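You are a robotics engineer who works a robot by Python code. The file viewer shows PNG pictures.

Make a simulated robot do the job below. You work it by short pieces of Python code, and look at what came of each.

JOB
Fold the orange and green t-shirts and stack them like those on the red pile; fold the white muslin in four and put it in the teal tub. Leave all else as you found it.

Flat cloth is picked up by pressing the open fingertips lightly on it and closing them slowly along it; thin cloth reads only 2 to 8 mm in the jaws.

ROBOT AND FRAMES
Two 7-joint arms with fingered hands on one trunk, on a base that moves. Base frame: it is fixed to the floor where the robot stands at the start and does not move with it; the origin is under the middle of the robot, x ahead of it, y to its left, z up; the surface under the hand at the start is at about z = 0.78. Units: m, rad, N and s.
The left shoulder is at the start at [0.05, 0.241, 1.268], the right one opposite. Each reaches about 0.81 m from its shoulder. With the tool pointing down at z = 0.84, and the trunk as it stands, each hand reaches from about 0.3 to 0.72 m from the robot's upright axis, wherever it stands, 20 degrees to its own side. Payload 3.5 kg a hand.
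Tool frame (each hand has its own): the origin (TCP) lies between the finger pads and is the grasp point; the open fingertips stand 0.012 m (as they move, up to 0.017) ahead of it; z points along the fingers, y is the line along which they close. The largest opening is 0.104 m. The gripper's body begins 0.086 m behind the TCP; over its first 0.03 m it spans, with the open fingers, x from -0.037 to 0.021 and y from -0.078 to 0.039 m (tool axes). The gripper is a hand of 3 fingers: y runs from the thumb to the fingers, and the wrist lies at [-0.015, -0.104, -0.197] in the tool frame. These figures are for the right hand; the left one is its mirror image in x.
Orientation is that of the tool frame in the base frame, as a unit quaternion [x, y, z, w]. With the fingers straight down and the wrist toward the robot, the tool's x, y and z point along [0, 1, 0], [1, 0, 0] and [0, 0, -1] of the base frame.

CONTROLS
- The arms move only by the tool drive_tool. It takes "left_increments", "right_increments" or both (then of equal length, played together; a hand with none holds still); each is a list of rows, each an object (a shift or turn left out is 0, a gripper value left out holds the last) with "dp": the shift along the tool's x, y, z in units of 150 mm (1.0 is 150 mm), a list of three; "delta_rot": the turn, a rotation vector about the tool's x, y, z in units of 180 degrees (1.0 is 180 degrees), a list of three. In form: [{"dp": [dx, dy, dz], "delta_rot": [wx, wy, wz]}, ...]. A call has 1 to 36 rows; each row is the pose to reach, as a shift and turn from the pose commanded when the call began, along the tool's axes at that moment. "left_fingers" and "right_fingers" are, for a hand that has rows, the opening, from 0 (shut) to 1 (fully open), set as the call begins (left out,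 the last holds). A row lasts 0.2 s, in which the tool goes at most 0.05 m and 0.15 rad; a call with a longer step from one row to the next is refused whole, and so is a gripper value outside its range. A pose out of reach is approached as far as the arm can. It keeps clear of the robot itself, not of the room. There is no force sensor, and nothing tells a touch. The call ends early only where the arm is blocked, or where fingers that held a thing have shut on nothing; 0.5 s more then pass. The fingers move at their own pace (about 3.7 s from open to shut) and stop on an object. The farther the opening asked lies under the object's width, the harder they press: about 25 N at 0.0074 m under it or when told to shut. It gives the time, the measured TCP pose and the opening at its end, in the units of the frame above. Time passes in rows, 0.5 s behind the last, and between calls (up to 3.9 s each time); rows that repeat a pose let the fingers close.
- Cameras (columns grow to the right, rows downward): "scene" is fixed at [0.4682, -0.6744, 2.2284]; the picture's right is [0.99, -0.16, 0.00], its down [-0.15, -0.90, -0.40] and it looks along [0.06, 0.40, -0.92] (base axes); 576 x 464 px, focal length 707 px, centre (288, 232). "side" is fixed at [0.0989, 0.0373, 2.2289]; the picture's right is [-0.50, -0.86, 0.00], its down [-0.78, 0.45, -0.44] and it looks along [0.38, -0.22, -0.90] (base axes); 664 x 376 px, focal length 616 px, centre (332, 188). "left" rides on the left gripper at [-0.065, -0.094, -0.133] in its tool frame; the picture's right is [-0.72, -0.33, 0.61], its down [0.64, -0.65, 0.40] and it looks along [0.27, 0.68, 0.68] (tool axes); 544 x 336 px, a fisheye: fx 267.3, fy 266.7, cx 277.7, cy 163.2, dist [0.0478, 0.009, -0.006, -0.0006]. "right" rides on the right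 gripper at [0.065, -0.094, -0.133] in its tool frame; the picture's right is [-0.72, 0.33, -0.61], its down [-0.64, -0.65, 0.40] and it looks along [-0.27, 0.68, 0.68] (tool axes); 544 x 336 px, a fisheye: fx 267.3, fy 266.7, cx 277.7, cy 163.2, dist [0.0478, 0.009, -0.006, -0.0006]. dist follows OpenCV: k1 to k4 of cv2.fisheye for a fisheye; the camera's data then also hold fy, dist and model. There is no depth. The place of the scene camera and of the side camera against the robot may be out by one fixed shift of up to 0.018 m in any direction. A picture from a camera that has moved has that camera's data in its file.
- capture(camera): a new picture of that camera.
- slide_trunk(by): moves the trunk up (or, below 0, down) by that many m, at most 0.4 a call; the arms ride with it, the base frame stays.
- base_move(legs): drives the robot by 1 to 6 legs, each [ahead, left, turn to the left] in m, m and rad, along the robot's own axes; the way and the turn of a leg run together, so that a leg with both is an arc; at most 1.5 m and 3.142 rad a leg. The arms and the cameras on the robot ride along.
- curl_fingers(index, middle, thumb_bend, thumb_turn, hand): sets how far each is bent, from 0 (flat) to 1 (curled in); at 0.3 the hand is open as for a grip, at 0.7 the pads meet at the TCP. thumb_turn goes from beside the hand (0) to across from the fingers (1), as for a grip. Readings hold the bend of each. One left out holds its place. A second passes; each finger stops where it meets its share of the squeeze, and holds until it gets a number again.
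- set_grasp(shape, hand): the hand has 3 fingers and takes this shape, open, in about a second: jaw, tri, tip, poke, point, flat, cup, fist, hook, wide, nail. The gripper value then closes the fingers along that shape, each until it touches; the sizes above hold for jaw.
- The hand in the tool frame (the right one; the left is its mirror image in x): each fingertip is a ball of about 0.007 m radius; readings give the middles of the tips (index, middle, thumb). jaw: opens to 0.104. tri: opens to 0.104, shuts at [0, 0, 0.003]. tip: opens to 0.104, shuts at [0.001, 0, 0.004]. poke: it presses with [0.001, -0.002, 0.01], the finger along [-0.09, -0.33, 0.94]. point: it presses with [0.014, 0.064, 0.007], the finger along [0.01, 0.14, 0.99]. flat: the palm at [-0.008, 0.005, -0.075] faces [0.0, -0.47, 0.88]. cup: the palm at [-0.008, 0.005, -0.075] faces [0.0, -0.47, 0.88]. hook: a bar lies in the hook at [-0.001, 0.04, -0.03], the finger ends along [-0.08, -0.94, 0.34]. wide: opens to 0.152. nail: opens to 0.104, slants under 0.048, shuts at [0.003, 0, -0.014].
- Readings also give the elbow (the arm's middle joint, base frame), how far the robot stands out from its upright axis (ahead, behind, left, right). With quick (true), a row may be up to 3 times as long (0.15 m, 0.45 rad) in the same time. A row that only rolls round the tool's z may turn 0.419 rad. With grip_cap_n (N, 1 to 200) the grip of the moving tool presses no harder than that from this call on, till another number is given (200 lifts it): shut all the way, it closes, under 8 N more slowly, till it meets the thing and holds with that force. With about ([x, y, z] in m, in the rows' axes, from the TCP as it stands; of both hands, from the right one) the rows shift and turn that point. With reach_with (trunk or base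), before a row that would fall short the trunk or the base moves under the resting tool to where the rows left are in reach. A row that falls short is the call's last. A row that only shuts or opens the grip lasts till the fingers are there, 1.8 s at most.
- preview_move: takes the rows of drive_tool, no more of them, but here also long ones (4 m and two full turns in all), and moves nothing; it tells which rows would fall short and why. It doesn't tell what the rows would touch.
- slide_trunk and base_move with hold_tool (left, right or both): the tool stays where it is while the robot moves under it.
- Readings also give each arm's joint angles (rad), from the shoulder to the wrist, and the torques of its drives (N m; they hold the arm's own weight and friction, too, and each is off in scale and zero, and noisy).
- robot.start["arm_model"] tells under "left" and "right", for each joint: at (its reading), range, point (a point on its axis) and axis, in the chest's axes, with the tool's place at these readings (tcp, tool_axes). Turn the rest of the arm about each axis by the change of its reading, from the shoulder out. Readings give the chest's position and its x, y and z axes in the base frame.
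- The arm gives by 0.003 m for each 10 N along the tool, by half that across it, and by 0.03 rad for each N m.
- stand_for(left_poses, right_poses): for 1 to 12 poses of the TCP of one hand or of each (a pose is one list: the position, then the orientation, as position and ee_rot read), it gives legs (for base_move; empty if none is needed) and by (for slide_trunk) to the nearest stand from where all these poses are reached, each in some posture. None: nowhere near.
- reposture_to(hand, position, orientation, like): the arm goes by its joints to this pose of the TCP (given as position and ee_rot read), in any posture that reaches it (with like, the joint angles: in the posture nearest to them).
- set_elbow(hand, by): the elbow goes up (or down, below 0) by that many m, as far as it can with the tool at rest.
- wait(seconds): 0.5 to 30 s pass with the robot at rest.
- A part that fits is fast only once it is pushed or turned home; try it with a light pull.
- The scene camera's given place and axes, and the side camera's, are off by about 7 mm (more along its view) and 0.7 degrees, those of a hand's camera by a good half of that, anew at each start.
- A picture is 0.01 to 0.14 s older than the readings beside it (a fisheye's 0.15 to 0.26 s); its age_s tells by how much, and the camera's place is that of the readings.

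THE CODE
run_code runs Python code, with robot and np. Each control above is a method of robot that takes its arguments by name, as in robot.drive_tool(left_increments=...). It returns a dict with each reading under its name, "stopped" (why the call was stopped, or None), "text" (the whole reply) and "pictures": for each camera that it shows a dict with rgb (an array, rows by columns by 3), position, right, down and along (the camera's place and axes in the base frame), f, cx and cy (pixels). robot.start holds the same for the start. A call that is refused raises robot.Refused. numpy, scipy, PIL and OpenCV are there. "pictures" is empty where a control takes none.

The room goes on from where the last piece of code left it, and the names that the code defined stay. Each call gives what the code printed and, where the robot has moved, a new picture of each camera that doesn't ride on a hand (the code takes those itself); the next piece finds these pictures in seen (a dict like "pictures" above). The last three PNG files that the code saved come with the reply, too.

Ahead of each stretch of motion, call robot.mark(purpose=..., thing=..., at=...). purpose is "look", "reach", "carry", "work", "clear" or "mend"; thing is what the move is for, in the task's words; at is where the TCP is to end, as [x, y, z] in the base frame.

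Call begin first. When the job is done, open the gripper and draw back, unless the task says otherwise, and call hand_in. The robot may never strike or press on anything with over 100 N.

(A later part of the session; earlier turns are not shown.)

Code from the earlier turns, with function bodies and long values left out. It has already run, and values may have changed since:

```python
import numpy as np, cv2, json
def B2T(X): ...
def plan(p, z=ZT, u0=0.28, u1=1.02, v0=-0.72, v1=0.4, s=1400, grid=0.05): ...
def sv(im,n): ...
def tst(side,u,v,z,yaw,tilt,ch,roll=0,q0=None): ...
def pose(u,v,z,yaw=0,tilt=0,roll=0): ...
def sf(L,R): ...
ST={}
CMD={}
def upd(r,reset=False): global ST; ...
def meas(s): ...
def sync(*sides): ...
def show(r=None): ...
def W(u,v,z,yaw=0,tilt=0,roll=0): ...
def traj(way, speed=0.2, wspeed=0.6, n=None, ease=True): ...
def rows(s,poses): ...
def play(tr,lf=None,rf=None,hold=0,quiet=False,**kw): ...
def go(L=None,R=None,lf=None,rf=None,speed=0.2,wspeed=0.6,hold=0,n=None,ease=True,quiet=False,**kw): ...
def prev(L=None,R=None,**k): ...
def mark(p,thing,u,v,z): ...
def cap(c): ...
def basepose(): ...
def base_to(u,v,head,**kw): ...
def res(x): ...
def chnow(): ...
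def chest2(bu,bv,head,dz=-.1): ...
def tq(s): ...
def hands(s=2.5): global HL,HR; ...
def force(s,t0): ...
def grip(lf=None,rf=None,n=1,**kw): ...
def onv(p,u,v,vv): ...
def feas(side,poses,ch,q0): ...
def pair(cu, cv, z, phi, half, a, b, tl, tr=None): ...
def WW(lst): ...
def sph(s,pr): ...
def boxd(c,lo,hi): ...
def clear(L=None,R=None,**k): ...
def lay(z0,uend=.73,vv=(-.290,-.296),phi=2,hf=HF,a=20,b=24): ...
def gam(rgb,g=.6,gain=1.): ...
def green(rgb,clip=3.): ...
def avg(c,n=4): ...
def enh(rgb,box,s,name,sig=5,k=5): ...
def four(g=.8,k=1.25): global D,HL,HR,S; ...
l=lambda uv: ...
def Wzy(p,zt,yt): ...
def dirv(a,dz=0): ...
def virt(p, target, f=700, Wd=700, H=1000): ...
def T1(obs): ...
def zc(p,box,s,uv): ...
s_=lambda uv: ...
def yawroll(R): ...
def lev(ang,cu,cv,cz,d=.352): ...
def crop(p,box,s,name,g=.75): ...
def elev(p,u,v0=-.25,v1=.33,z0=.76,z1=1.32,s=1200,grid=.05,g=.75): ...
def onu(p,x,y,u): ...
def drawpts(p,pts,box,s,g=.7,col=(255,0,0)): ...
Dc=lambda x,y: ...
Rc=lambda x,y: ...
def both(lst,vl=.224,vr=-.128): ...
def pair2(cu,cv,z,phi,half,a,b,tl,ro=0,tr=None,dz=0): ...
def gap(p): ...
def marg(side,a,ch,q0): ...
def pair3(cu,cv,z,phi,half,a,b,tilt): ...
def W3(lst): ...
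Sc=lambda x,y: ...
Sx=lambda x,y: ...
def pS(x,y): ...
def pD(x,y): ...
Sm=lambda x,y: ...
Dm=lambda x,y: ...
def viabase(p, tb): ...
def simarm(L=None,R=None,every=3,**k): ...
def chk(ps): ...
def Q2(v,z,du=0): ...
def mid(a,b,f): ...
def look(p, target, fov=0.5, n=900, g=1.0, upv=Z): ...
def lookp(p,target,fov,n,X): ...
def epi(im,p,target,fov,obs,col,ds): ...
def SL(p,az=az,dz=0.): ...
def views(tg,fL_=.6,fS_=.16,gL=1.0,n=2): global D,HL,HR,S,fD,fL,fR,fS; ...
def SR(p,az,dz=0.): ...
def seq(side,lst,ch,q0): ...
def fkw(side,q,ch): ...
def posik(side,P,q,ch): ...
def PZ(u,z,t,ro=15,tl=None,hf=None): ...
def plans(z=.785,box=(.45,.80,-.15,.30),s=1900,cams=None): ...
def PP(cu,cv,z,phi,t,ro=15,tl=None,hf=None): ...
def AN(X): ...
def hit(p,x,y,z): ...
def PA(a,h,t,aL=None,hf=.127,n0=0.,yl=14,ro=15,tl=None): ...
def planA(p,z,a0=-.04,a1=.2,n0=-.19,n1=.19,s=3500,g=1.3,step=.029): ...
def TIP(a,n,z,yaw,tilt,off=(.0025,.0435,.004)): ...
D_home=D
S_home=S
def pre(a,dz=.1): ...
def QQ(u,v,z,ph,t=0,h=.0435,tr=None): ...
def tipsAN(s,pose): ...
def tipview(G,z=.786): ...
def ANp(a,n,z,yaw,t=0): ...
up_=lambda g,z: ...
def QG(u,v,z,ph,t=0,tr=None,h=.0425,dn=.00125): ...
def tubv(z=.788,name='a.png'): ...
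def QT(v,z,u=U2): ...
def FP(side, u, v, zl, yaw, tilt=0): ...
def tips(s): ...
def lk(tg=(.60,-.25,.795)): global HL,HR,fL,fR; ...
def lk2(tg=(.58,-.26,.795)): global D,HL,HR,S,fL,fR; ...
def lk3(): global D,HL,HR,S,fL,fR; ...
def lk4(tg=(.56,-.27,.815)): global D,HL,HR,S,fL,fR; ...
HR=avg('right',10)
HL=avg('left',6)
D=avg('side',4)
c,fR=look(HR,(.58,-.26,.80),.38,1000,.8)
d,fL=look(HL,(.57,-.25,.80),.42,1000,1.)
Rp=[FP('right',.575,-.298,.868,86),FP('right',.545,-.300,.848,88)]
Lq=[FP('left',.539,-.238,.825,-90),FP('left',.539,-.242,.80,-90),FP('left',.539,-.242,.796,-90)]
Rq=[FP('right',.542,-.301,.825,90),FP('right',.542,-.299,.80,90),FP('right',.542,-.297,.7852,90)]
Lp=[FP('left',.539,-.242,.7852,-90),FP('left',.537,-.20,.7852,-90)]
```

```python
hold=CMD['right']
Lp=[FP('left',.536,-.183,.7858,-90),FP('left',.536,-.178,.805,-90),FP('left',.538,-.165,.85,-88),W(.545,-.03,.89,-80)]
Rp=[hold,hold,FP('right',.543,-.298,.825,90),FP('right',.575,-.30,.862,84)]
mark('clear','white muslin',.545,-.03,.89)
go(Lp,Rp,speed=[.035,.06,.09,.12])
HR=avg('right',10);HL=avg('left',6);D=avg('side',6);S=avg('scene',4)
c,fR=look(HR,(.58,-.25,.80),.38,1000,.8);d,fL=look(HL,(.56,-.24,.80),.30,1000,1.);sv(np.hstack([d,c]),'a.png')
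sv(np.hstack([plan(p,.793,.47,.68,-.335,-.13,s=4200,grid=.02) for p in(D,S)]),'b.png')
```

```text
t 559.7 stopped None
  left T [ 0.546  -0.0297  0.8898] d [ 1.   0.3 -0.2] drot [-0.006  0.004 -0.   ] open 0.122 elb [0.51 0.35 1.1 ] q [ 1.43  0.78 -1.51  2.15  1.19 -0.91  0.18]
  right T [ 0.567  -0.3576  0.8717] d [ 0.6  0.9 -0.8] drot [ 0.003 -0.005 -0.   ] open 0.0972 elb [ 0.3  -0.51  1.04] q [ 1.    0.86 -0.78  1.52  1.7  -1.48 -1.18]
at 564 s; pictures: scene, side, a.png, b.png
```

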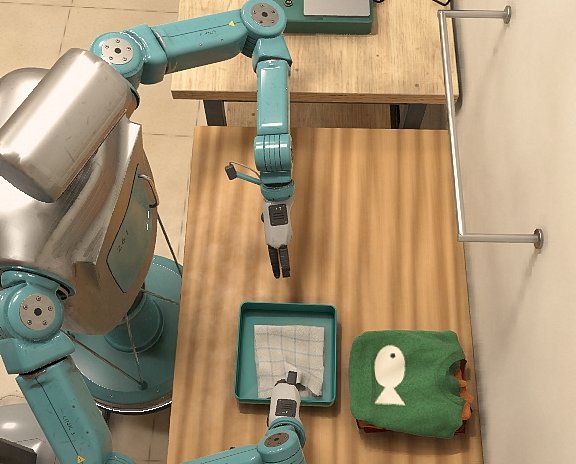

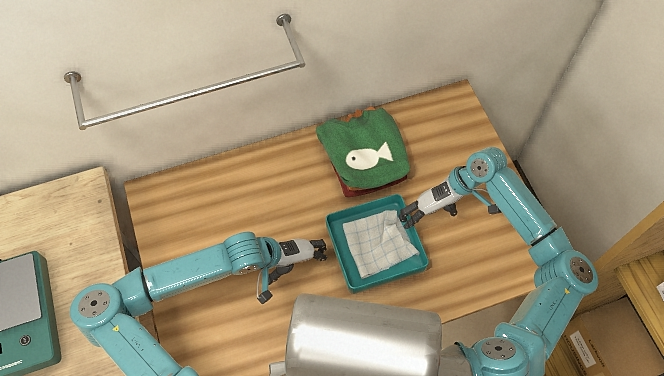

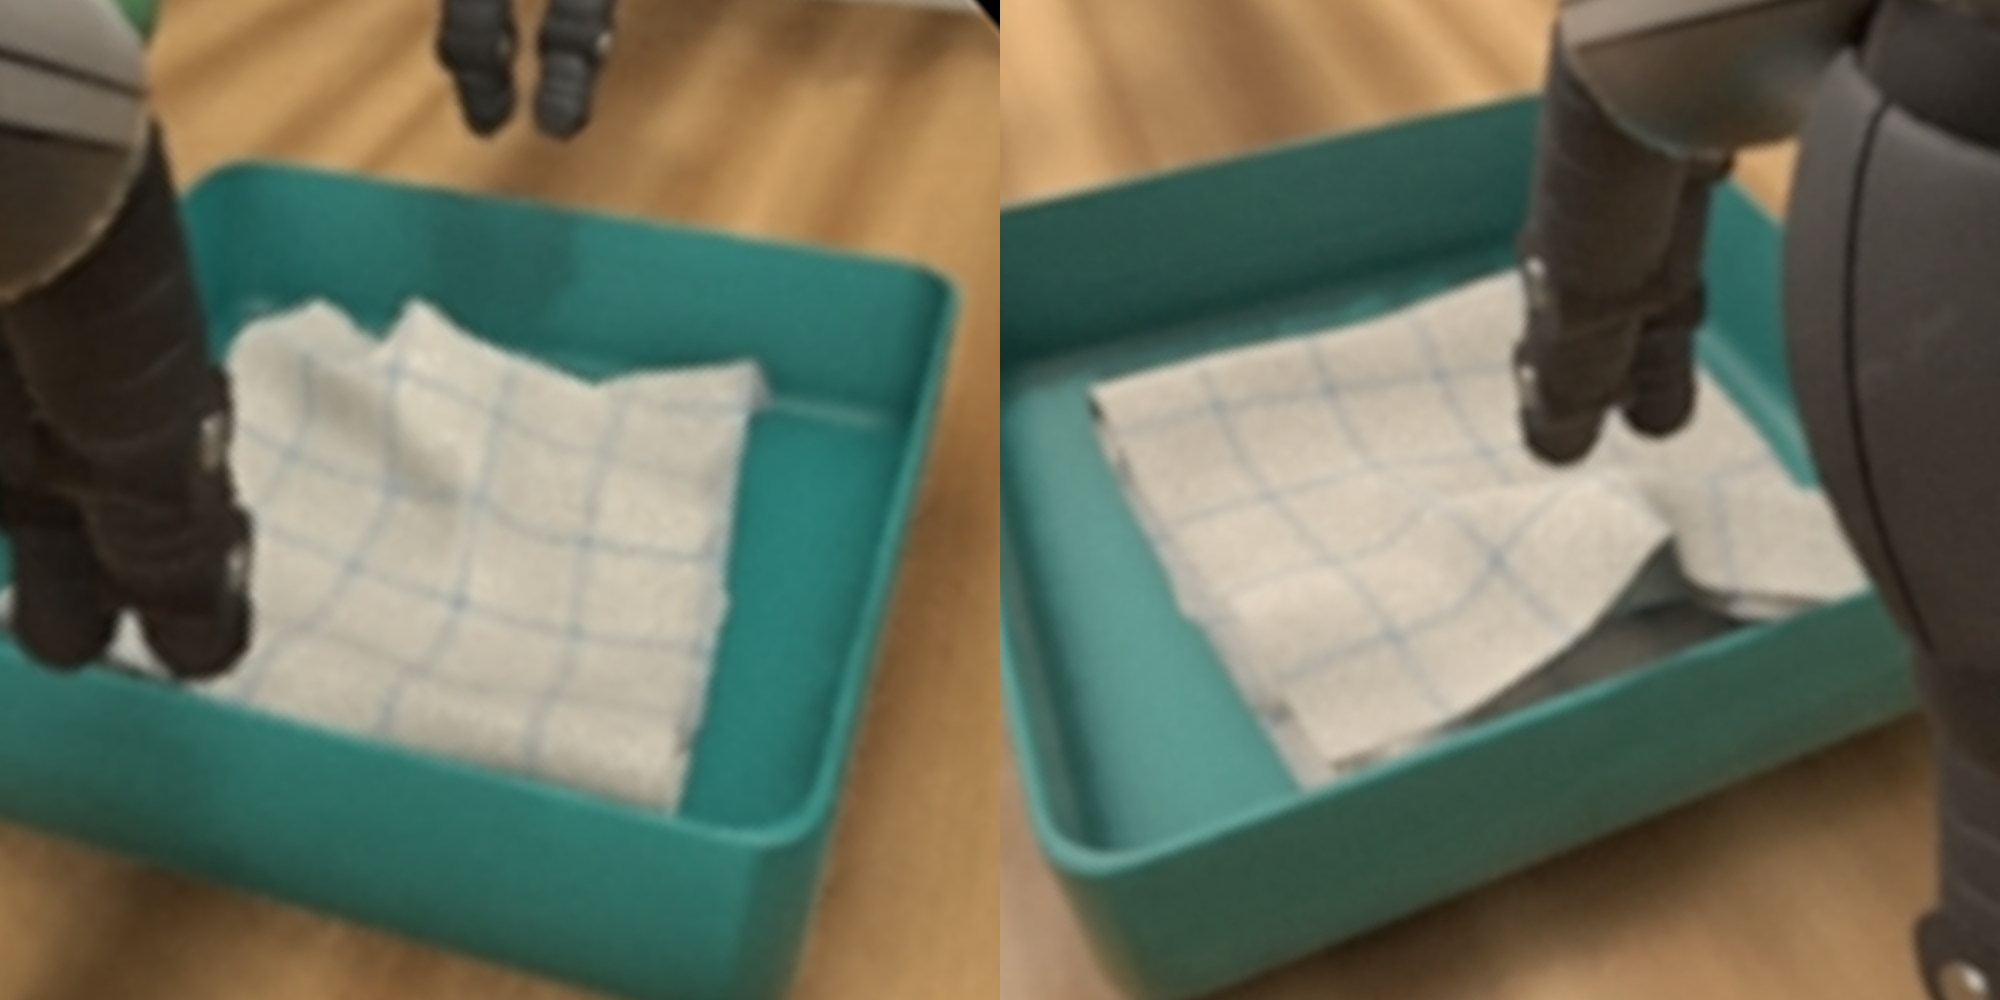

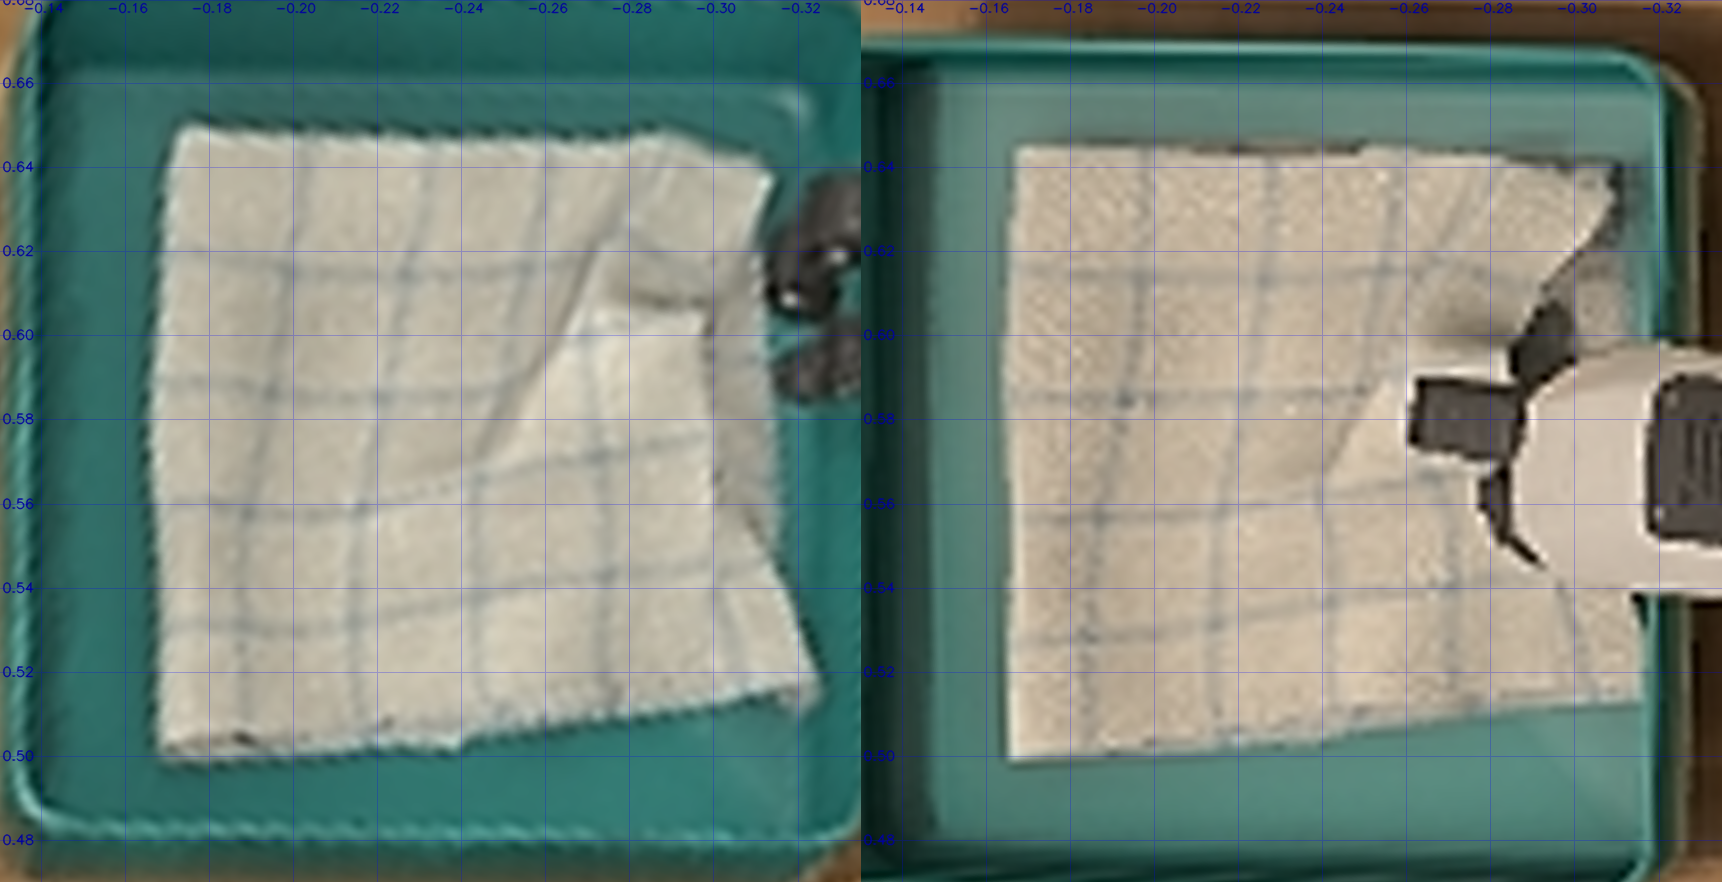

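```python
Rp=[W(.585,-.30,.878,30),W(.594,-.280,.855,2),W(.594,-.279,.815,0),W(.594,-.279,.7976,0)]
Lp=[W(.545,.0,.893,-77),W(.545,.03,.896,-74),W(.545,.05,.898,-72),W(.545,.06,.90,-71)]
clear(Lp,Rp,speed=[.12,.12,.07,.035]);simarm(None,Rp,speed=[.12,.12,.07,.035],every=5)
# tub now and at home
def rimv(p,u0,v0): return plan(p,.83,u0-.125,u0+.125,v0-.125,v0+.125,s=3400,grid=.02)
sv(np.hstack([rimv(D,.57,-.23),rimv(D_home,.82,-.54)]),'a.png')
sv(np.hstack([rimv(S,.57,-.23),rimv(S_home,.82,-.54)]),'b.png')
```

```text
19 {'r stack': (0.034, 15), 'r tubR': (0.026, 16), 'r tubF': (0.016, 18)}
right 0.0 [ 0.98  0.97 -0.88  1.82  1.48 -1.12 -0.5 ] elb [ 0.27 -0.53  1.05] wr [ 0.53 -0.42  1.07]
right 0.0 [ 0.97  0.92 -0.97  2.04  0.91 -1.13  0.44] elb [ 0.28 -0.52  1.04] wr [ 0.5  -0.34  1.07]
right 0.0 [ 0.93  0.81 -1.09  2.03  0.53 -1.25  0.93] elb [ 0.29 -0.5   1.01] wr [ 0.49 -0.3   1.02]
right 0.0 [ 0.9   0.79 -1.13  1.98  0.47 -1.19  0.96] elb [ 0.29 -0.49  1.  ] wr [ 0.49 -0.29  0.99]
at 564 s; pictures: a.png, b.png
```

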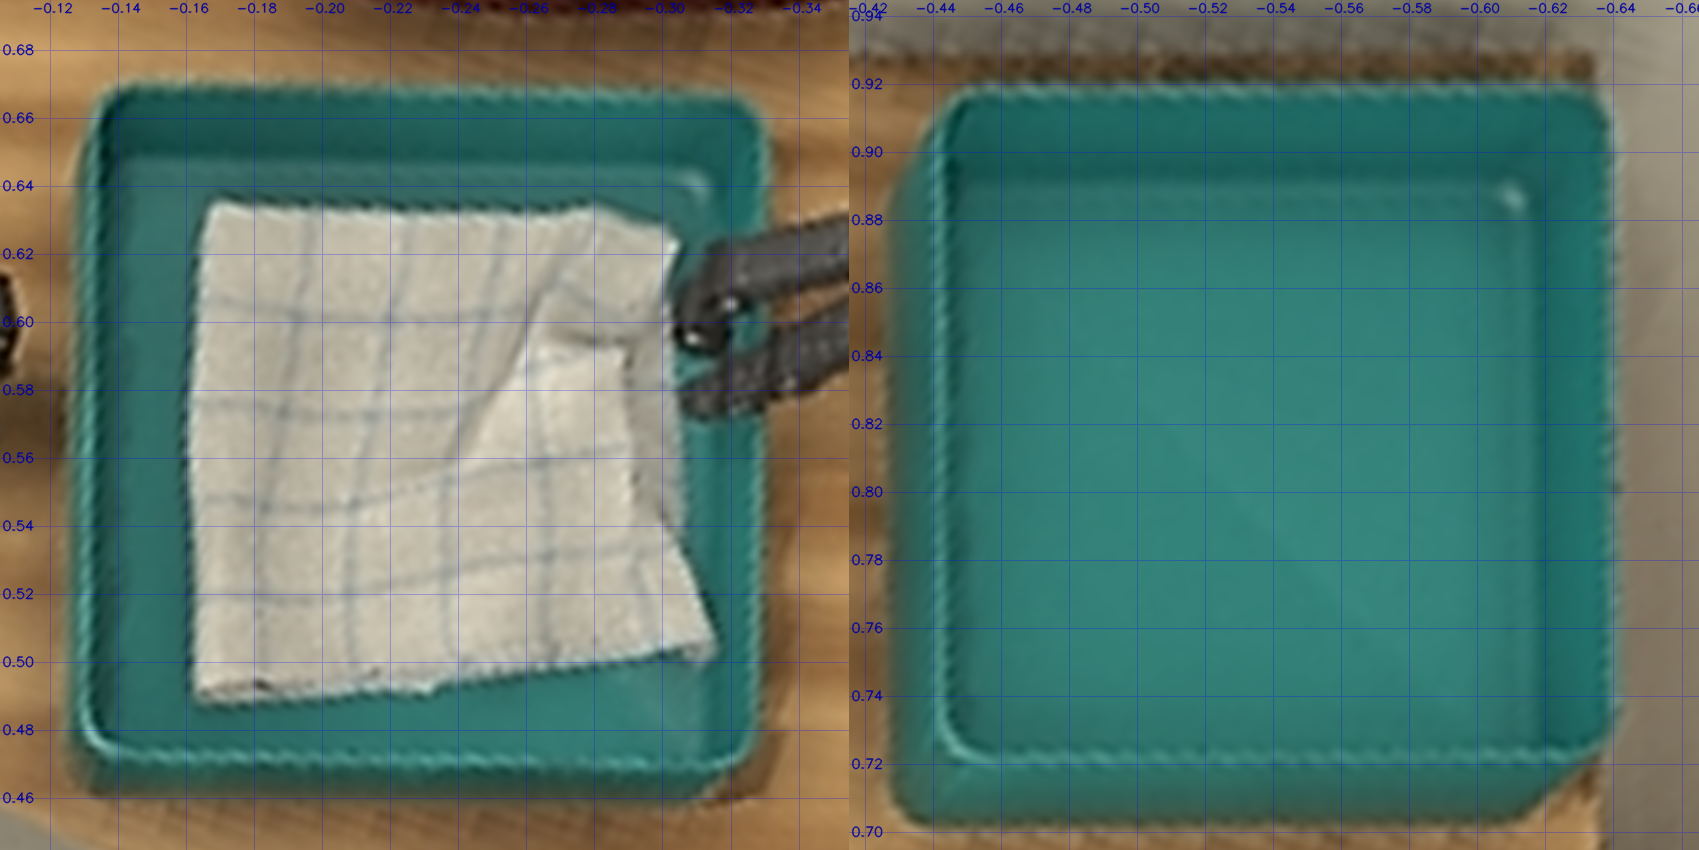

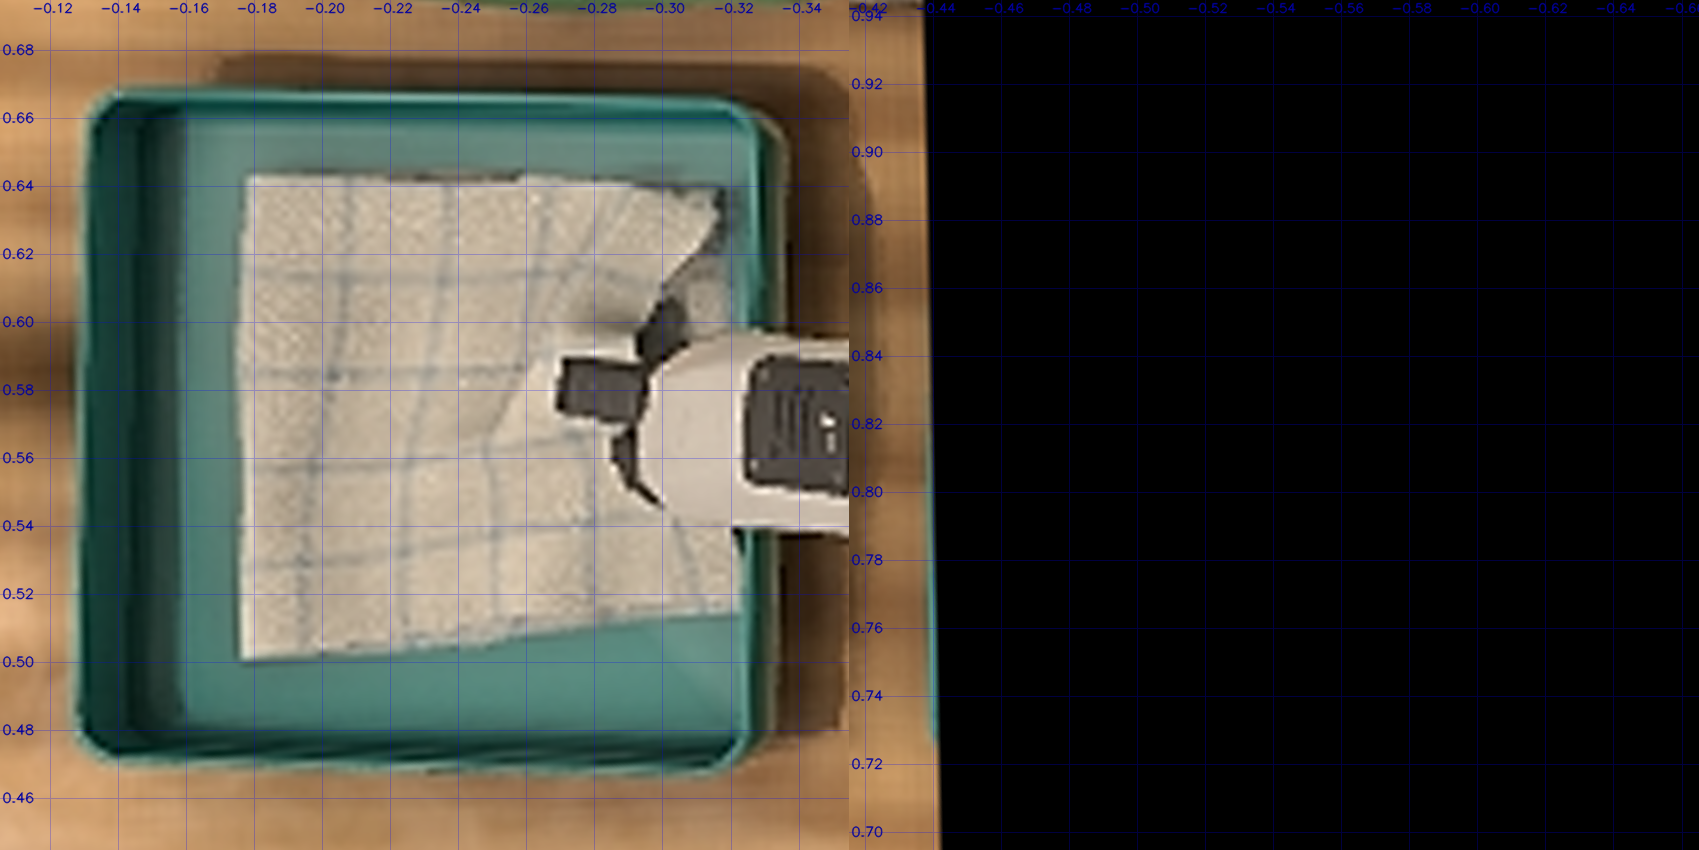

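```python
mark('work','white muslin',.591,-.279,.7976)
go(Lp,Rp,lf=1,rf=.41,speed=[.12,.12,.07,.035],quiet=True)
print(tips('right').round(4),ST['right_joint torques'])
go(None,[W(.591,-.279,.7976,0)],rf=.68,n=5,ease=False,quiet=True)
print(tips('right').round(4),ST['right_joint torques'])
mark('clear','white muslin',.54,-.25,.858)
go(None,[W(.590,-.279,.825,0),W(.565,-.266,.856,0),W(.53,-.248,.858,0,-1)],speed=.1)
HR=avg('right',8);HL=avg('left',6);D=avg('side',6);S=avg('scene',4)
c,fR=look(HR,(.58,-.25,.80),.5,1000,.8);d,fL=look(HL,(.56,-.24,.80),.26,1000,1.);sv(np.hstack([d,c]),'a.png')
sv(np.hstack([plan(p,.793,.47,.68,-.335,-.13,s=4200,grid=.02) for p in(D,S)]),'b.png')
```

```text
[[ 0.6235 -0.272   0.7939]
 [ 0.6228 -0.289   0.7954]
 [ 0.5651 -0.2776  0.795 ]] [8.86, 3.01, 3.57, 1.62, -0.23, 0.22, -0.1]
[[ 0.6252 -0.273   0.7937]
 [ 0.6281 -0.2891  0.7946]
 [ 0.5574 -0.2782  0.7944]] [8.43, 3.65, 3.38, 1.92, -0.01, 0.06, -0.11]
t 571.7 stopped None
  left T [0.5459 0.0599 0.8993] d [ 0.9 -0.1 -0.7] drot [-0.006  0.002  0.007] open 0.099 elb [0.45 0.43 1.12] q [ 1.42  1.11 -1.5   2.31  1.22 -0.86  0.18]
  right T [ 0.5296 -0.2478  0.8571] d [-0.4  0.2 -0.9] drot [-0.005 -0.003 -0.001] open 0.0716 elb [ 0.27 -0.48  0.98] q [ 0.71  0.74 -0.88  2.32  0.44 -1.56  0.93]
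at 572 s; pictures: scene, side, a.png, b.png
```

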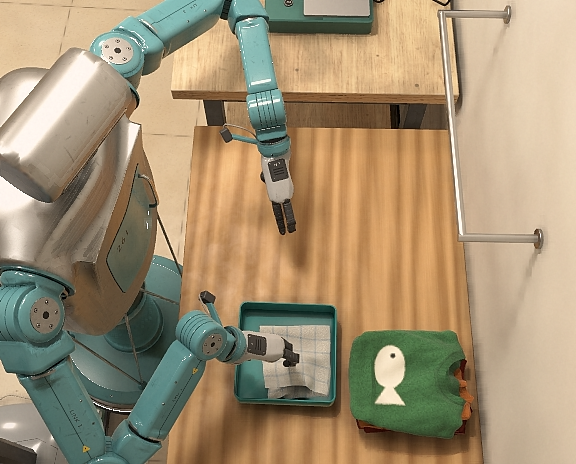

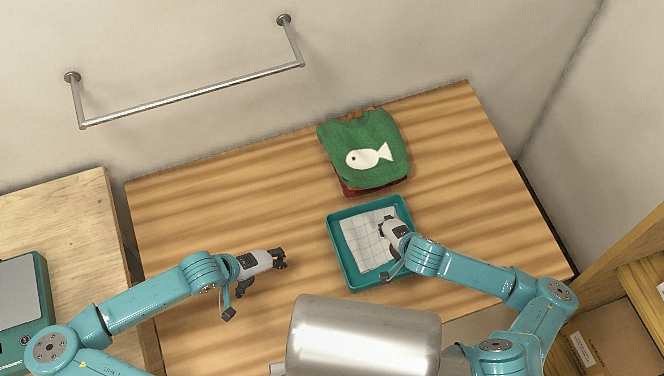

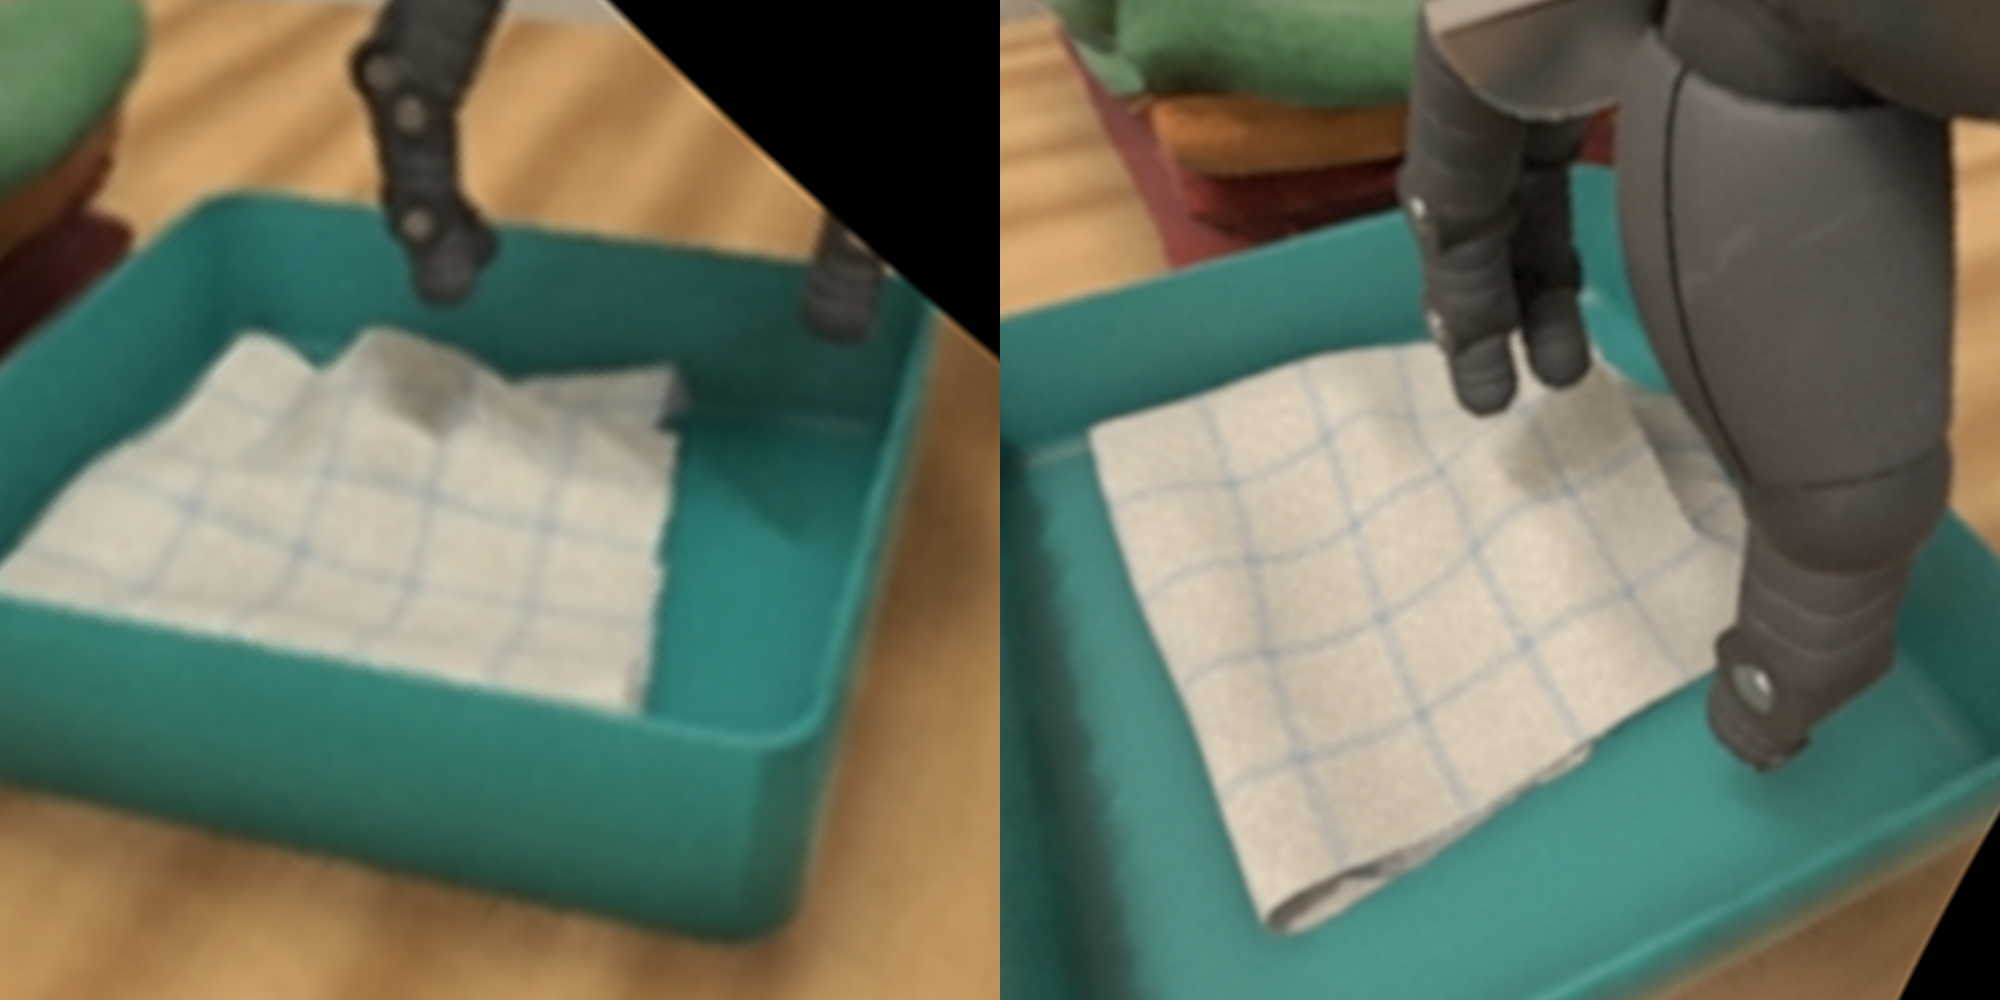

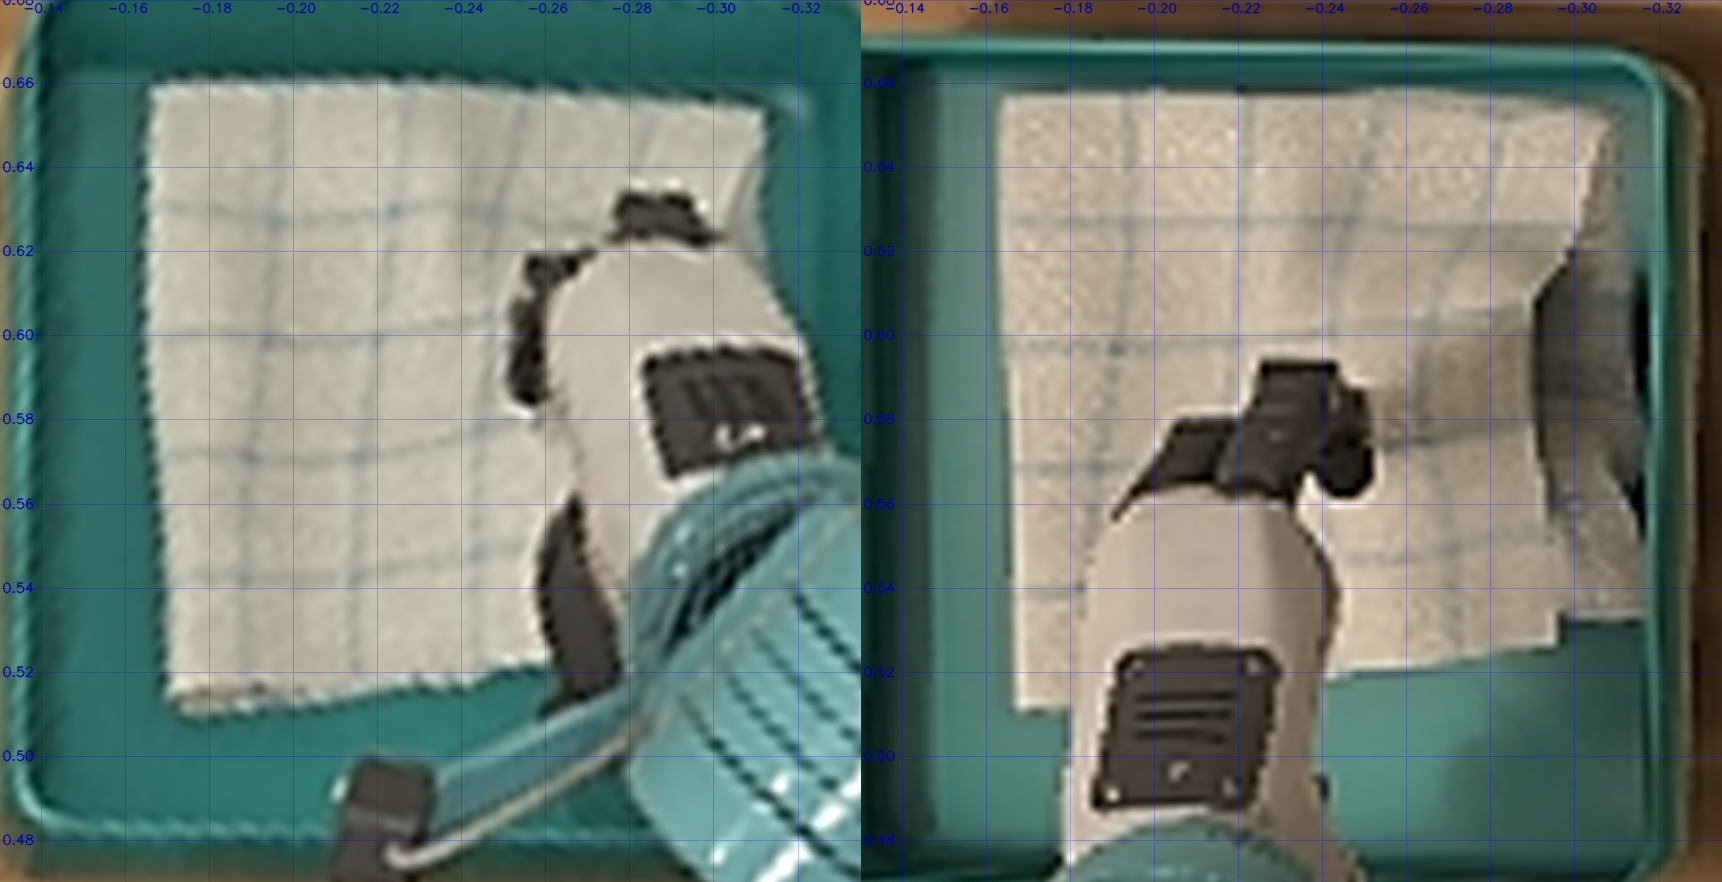

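```python
Rp=[W(.492,-.234,.853,0,-2),W(.4745,-.228,.846,-1,-2),W(.4735,-.228,.809,-1,0)]
simarm(None,Rp,speed=.06,every=3);prev(None,Rp,speed=.06)
Rs=[W(.473,-.24,.811,-1),W(.473,-.34,.811,-.5),W(.473,-.46,.811,0),W(.485,-.512,.811,0),W(.525,-.53,.811,0),W(.62,-.535,.811,0),W(.7225,-.536,.811,0)]
simarm(None,Rp+Rs,speed=.11,every=5)
```

```text
right 0.0001 [ 0.8   0.81 -1.04  2.4   0.44 -1.57  1.07] elb [ 0.27 -0.49  0.99] wr [ 0.41 -0.25  1.06]
right 0.0001 [ 0.84  0.84 -1.19  2.48  0.38 -1.6   1.22] elb [ 0.27 -0.5   1.  ] wr [ 0.38 -0.24  1.05]
right 0.0001 [ 0.8   0.86 -1.28  2.43  0.24 -1.5   1.25] elb [ 0.26 -0.5   1.  ] wr [ 0.37 -0.24  1.01]
right 0.0001 [ 0.78  0.86 -1.29  2.42  0.21 -1.48  1.26] elb [ 0.26 -0.5   0.99] wr [ 0.37 -0.24  1.01]
10 rows: every row is in reach
right fingertips at the last pose, as now bent (base frame): [[0.468, -0.311, 0.803], [0.464, -0.328, 0.803], [0.383, -0.301, 0.804]]
right 0.0001 [ 0.68  0.83 -1.18  2.41  0.2  -1.5   1.18] elb [ 0.25 -0.49  0.98] wr [ 0.37 -0.24  1.01]
right 0.0 [ 0.64  1.23 -1.07  2.38  0.38 -1.08  1.11] elb [ 0.18 -0.55  1.06] wr [ 0.37 -0.35  1.01]
right 0.0 [ 0.6   1.5  -1.02  2.18  0.61 -0.66  0.92] elb [ 0.14 -0.57  1.13] wr [ 0.37 -0.46  1.01]
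right 0.0 [ 0.67  1.43 -0.94  1.81  1.11 -0.56  0.35] elb [ 0.16 -0.57  1.12] wr [ 0.41 -0.54  1.01]
right 0.0 [ 0.9   1.05 -0.89  1.4   1.17 -0.79  0.08] elb [ 0.25 -0.54  1.06] wr [ 0.52 -0.55  1.01]
right 0.0 [ 1.16  0.67 -0.88  0.79  1.2  -0.85 -0.25] elb [ 0.35 -0.48  1.05] wr [ 0.62 -0.55  1.01]
at 572 s; pictures: scene, side
```

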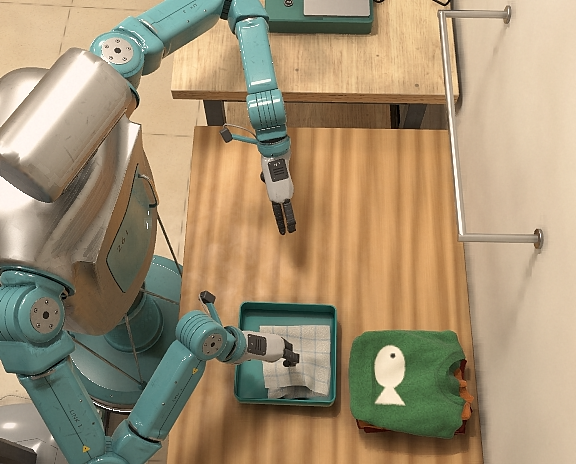

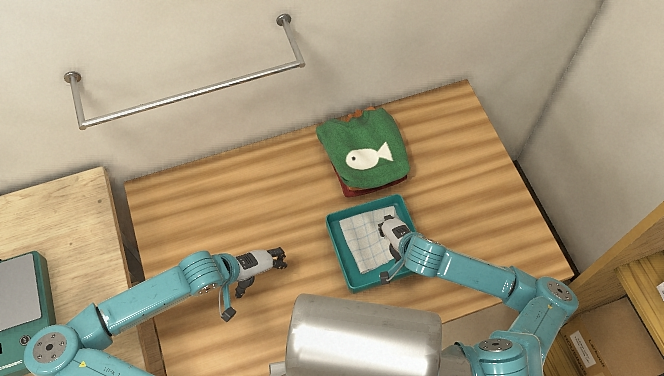

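```python
mark('reach','teal tub',.4735,-.228,.809)
go(None,Rp,rf=.26,speed=.06,quiet=True)
grip(rf=0,grip_cap_n=20)
print(tips('right').round(4))
mark('carry','teal tub',.7225,-.536,.809)
go(None,Rs[:3],speed=.11)
D=avg('side',2);S=avg('scene',2)
sv(np.hstack([plan(D,.83,.42,.96,-.68,-.16,s=1600,grid=.04),plan(S,.83,.42,.96,-.68,-.16,s=1600,grid=.04)]),'a.png')
```

```text
t 576.2 stopped None
  left T [0.546  0.0599 0.8992] d [ 1.  -0.1 -0.8] drot [-0.006  0.002  0.007] open 0.099 elb [0.45 0.43 1.12] q [ 1.42  1.11 -1.5   2.31  1.22 -0.86  0.18]
  right T [ 0.4741 -0.2275  0.807 ] d [ 0.6  0.5 -2. ] drot [-0.003  0.    -0.003] open 0.0 elb [ 0.23 -0.48  0.96] q [ 0.52  0.78 -1.02  2.41  0.16 -1.51  1.06]
[[ 0.4795 -0.2213  0.8032]
 [ 0.48   -0.2388  0.8041]
 [ 0.4666 -0.2279  0.8046]]
t 579.0 stopped None
  left T [0.546  0.0598 0.8992] d [ 1.  -0.2 -0.8] drot [-0.006  0.002  0.007] open 0.099 elb [0.45 0.43 1.12] q [ 1.42  1.11 -1.5   2.31  1.22 -0.86  0.18]
  right T [ 0.474  -0.4601  0.8103] d [ 1.  -0.1 -0.7] drot [-0.006  0.001  0.003] open 0.0 elb [ 0.14 -0.57  1.14] q [ 0.39  1.52 -0.8   2.13  0.66 -0.6   0.86]
at 579 s; pictures: scene, side, a.png
```

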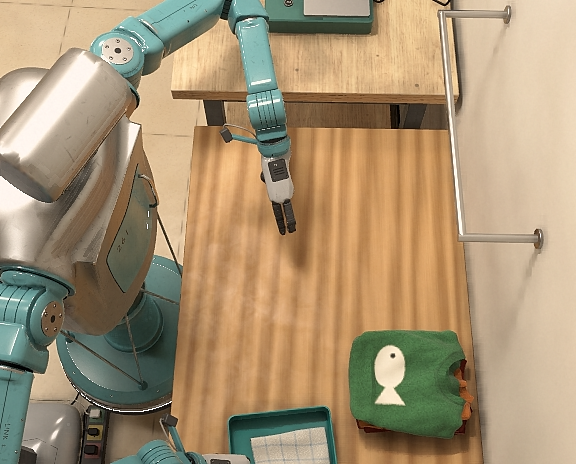

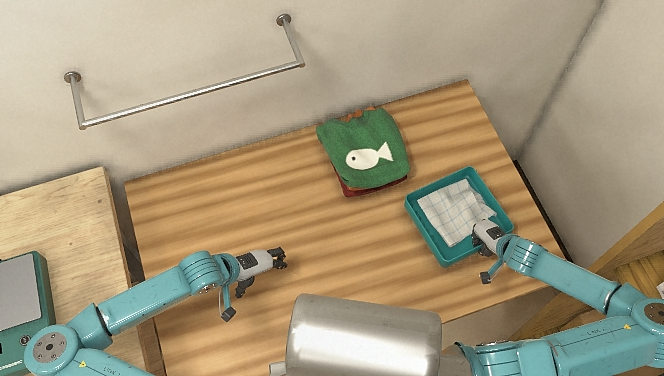

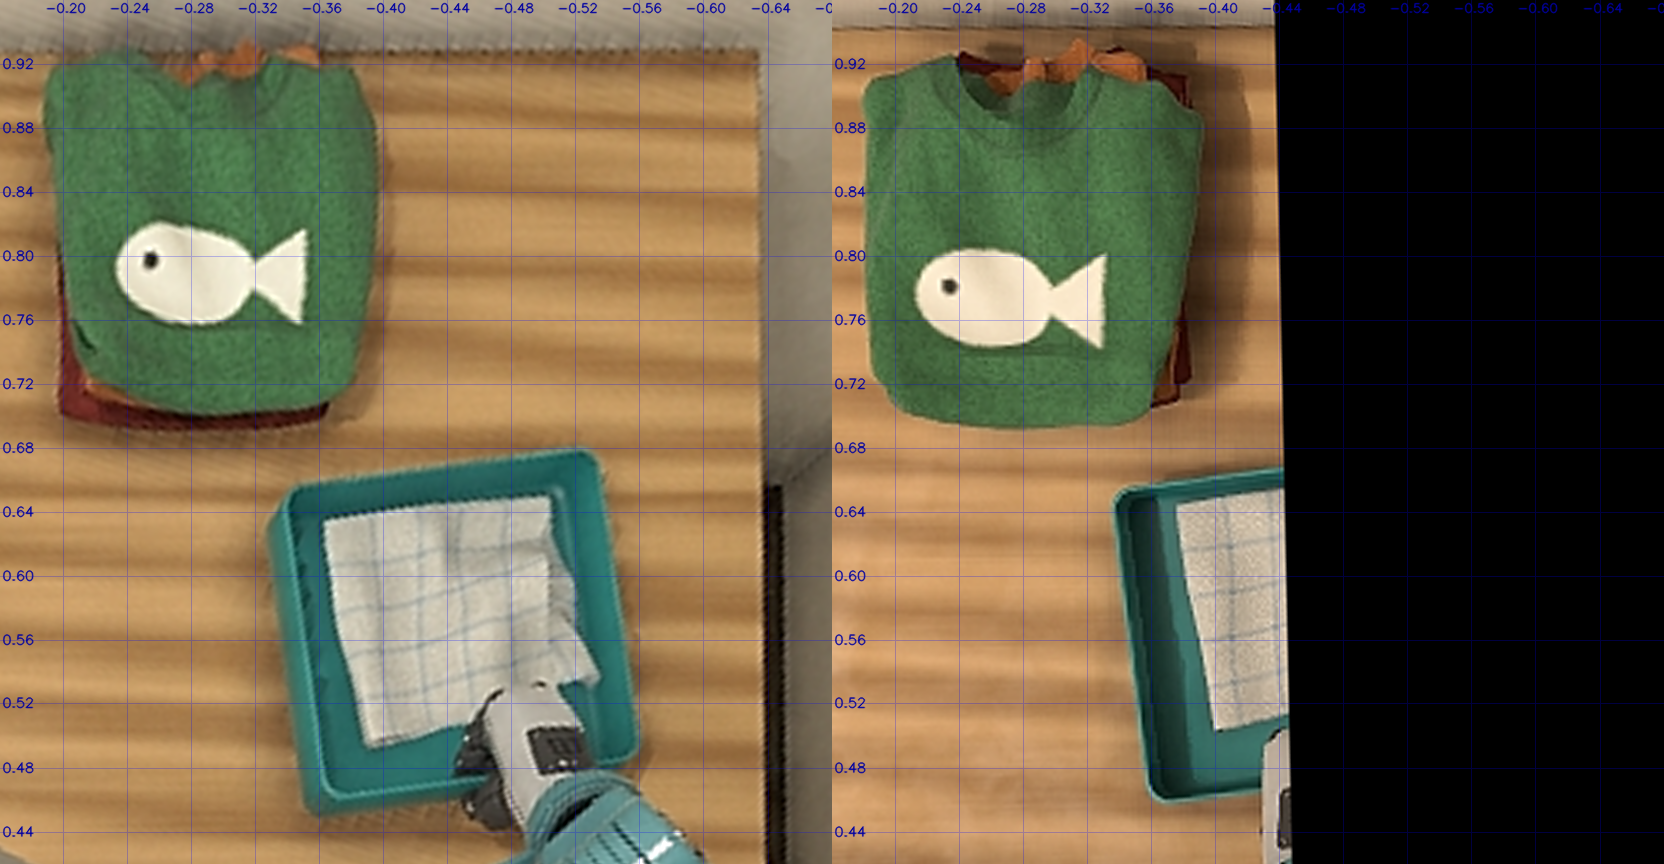

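```python
print(ST['right_fingertips'])
Rs2=[W(.474,-.505,.811,-4),W(.484,-.528,.811,-7),W(.51,-.534,.811,-7.5)]
simarm(None,Rs2,speed=.07,every=3)
go(None,Rs2,speed=.07,wspeed=.2)
print(ST['right_fingertips'])
D=avg('side',2)
sv(plan(D,.83,.42,.96,-.68,-.26,s=2000,grid=.02),'a.png')
```

```text
[[0.0051, 0.0041, 0.0036], [-0.0121, 0.0067, 0.0028], [-0.0009, -0.0071, 0.0015]]
right 0.0 [ 0.38  1.57 -0.8   2.06  0.74 -0.53  0.82] elb [ 0.14 -0.57  1.15] wr [ 0.37 -0.5   1.01]
right 0.0 [ 0.41  1.53 -0.77  1.94  0.87 -0.54  0.72] elb [ 0.14 -0.57  1.14] wr [ 0.38 -0.53  1.01]
right 0.0 [ 0.46  1.44 -0.74  1.87  0.93 -0.61  0.61] elb [ 0.15 -0.57  1.12] wr [ 0.4  -0.54  1.01]
t 580.9 stopped None
  left T [0.546  0.0598 0.8992] d [ 1.  -0.2 -0.8] drot [-0.006  0.002  0.007] open 0.099 elb [0.45 0.43 1.12] q [ 1.42  1.11 -1.5   2.31  1.22 -0.87  0.18]
  right T [ 0.5106 -0.533   0.8099] d [ 0.6  1.  -1.1] drot [-0.003 -0.002 -0.006] open 0.0 elb [ 0.15 -0.57  1.12] q [ 0.46  1.44 -0.75  1.87  0.92 -0.61  0.61]
[[0.0051, 0.0041, 0.0036], [-0.0114, 0.0059, 0.0034], [-0.0009, -0.0071, 0.0015]]
at 581 s; pictures: scene, side, a.png
```

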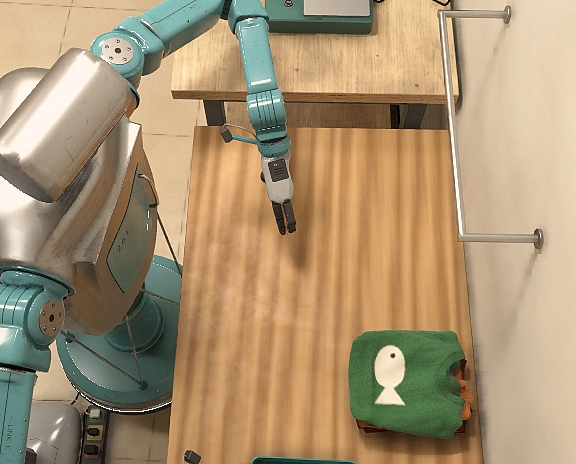

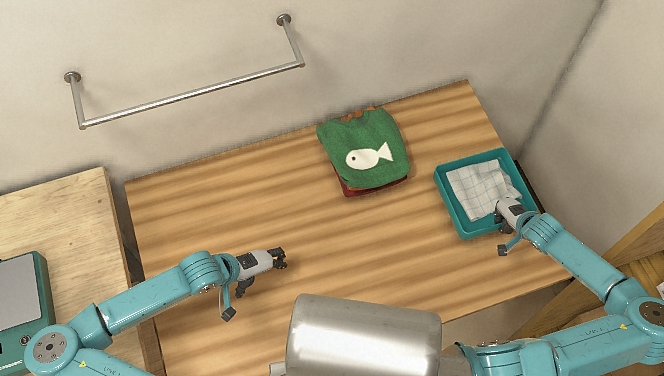

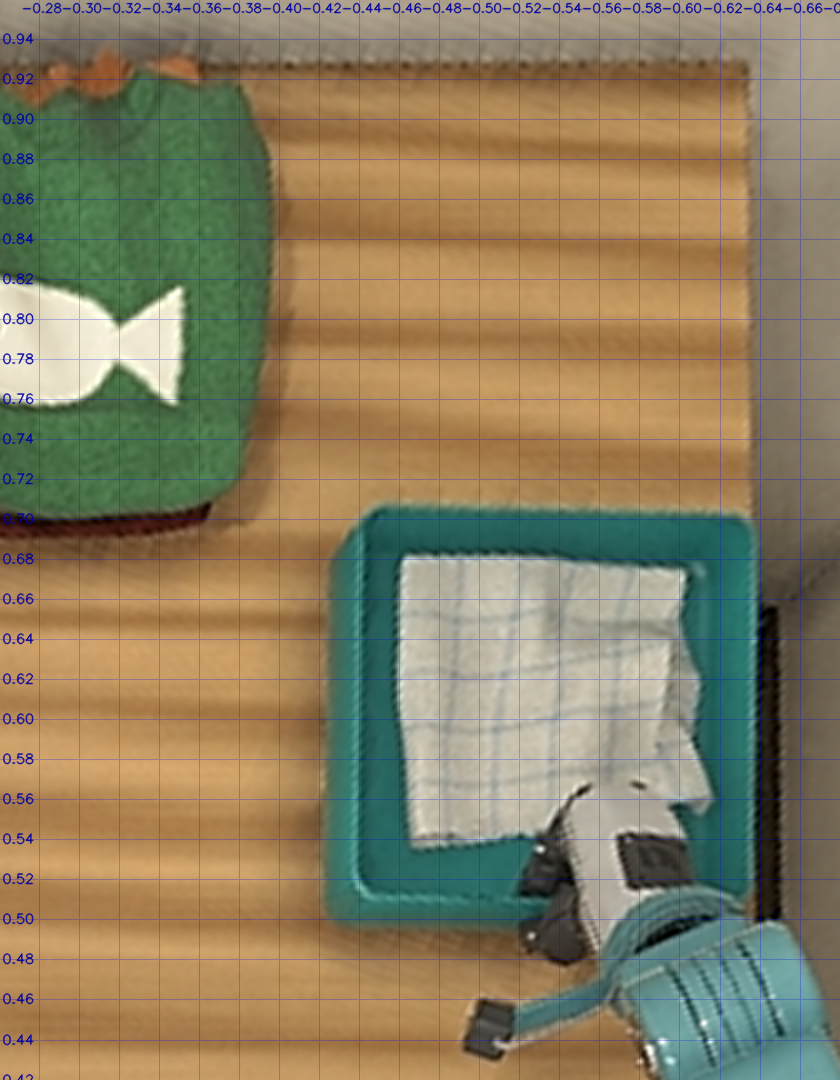

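```python
Rs3=[W(.59,-.535,.811,-5.5),W(.68,-.5355,.811,-4.5)]
go(None,Rs3,speed=.1,wspeed=.2)
print(ST['right_fingertips'])
D=avg('side',2)
sv(np.hstack([plan(p,.83,.64,.96,-.68,-.36,s=2600,grid=.02) for p in(D,D_home)]),'a.png')
```

```text
t 583.4 stopped None
  left T [0.5459 0.0596 0.8996] d [ 0.9 -0.4 -0.4] drot [-0.004  0.002 -0.003] open 0.099 elb [0.45 0.43 1.12] q [ 1.42  1.11 -1.5   2.31  1.21 -0.87  0.2 ]
  right T [ 0.6814 -0.534   0.8109] d [ 1.4  1.5 -0.1] drot [ 0.002 -0.003  0.002] open 0.0 elb [ 0.3  -0.51  1.03] q [ 1.    0.83 -0.82  1.15  1.04 -0.88  0.06]
[[0.0039, 0.0043, 0.0036], [-0.0113, 0.0052, 0.0032], [-0.0008, -0.0071, 0.0035]]
at 583 s; pictures: scene, side, a.png
```

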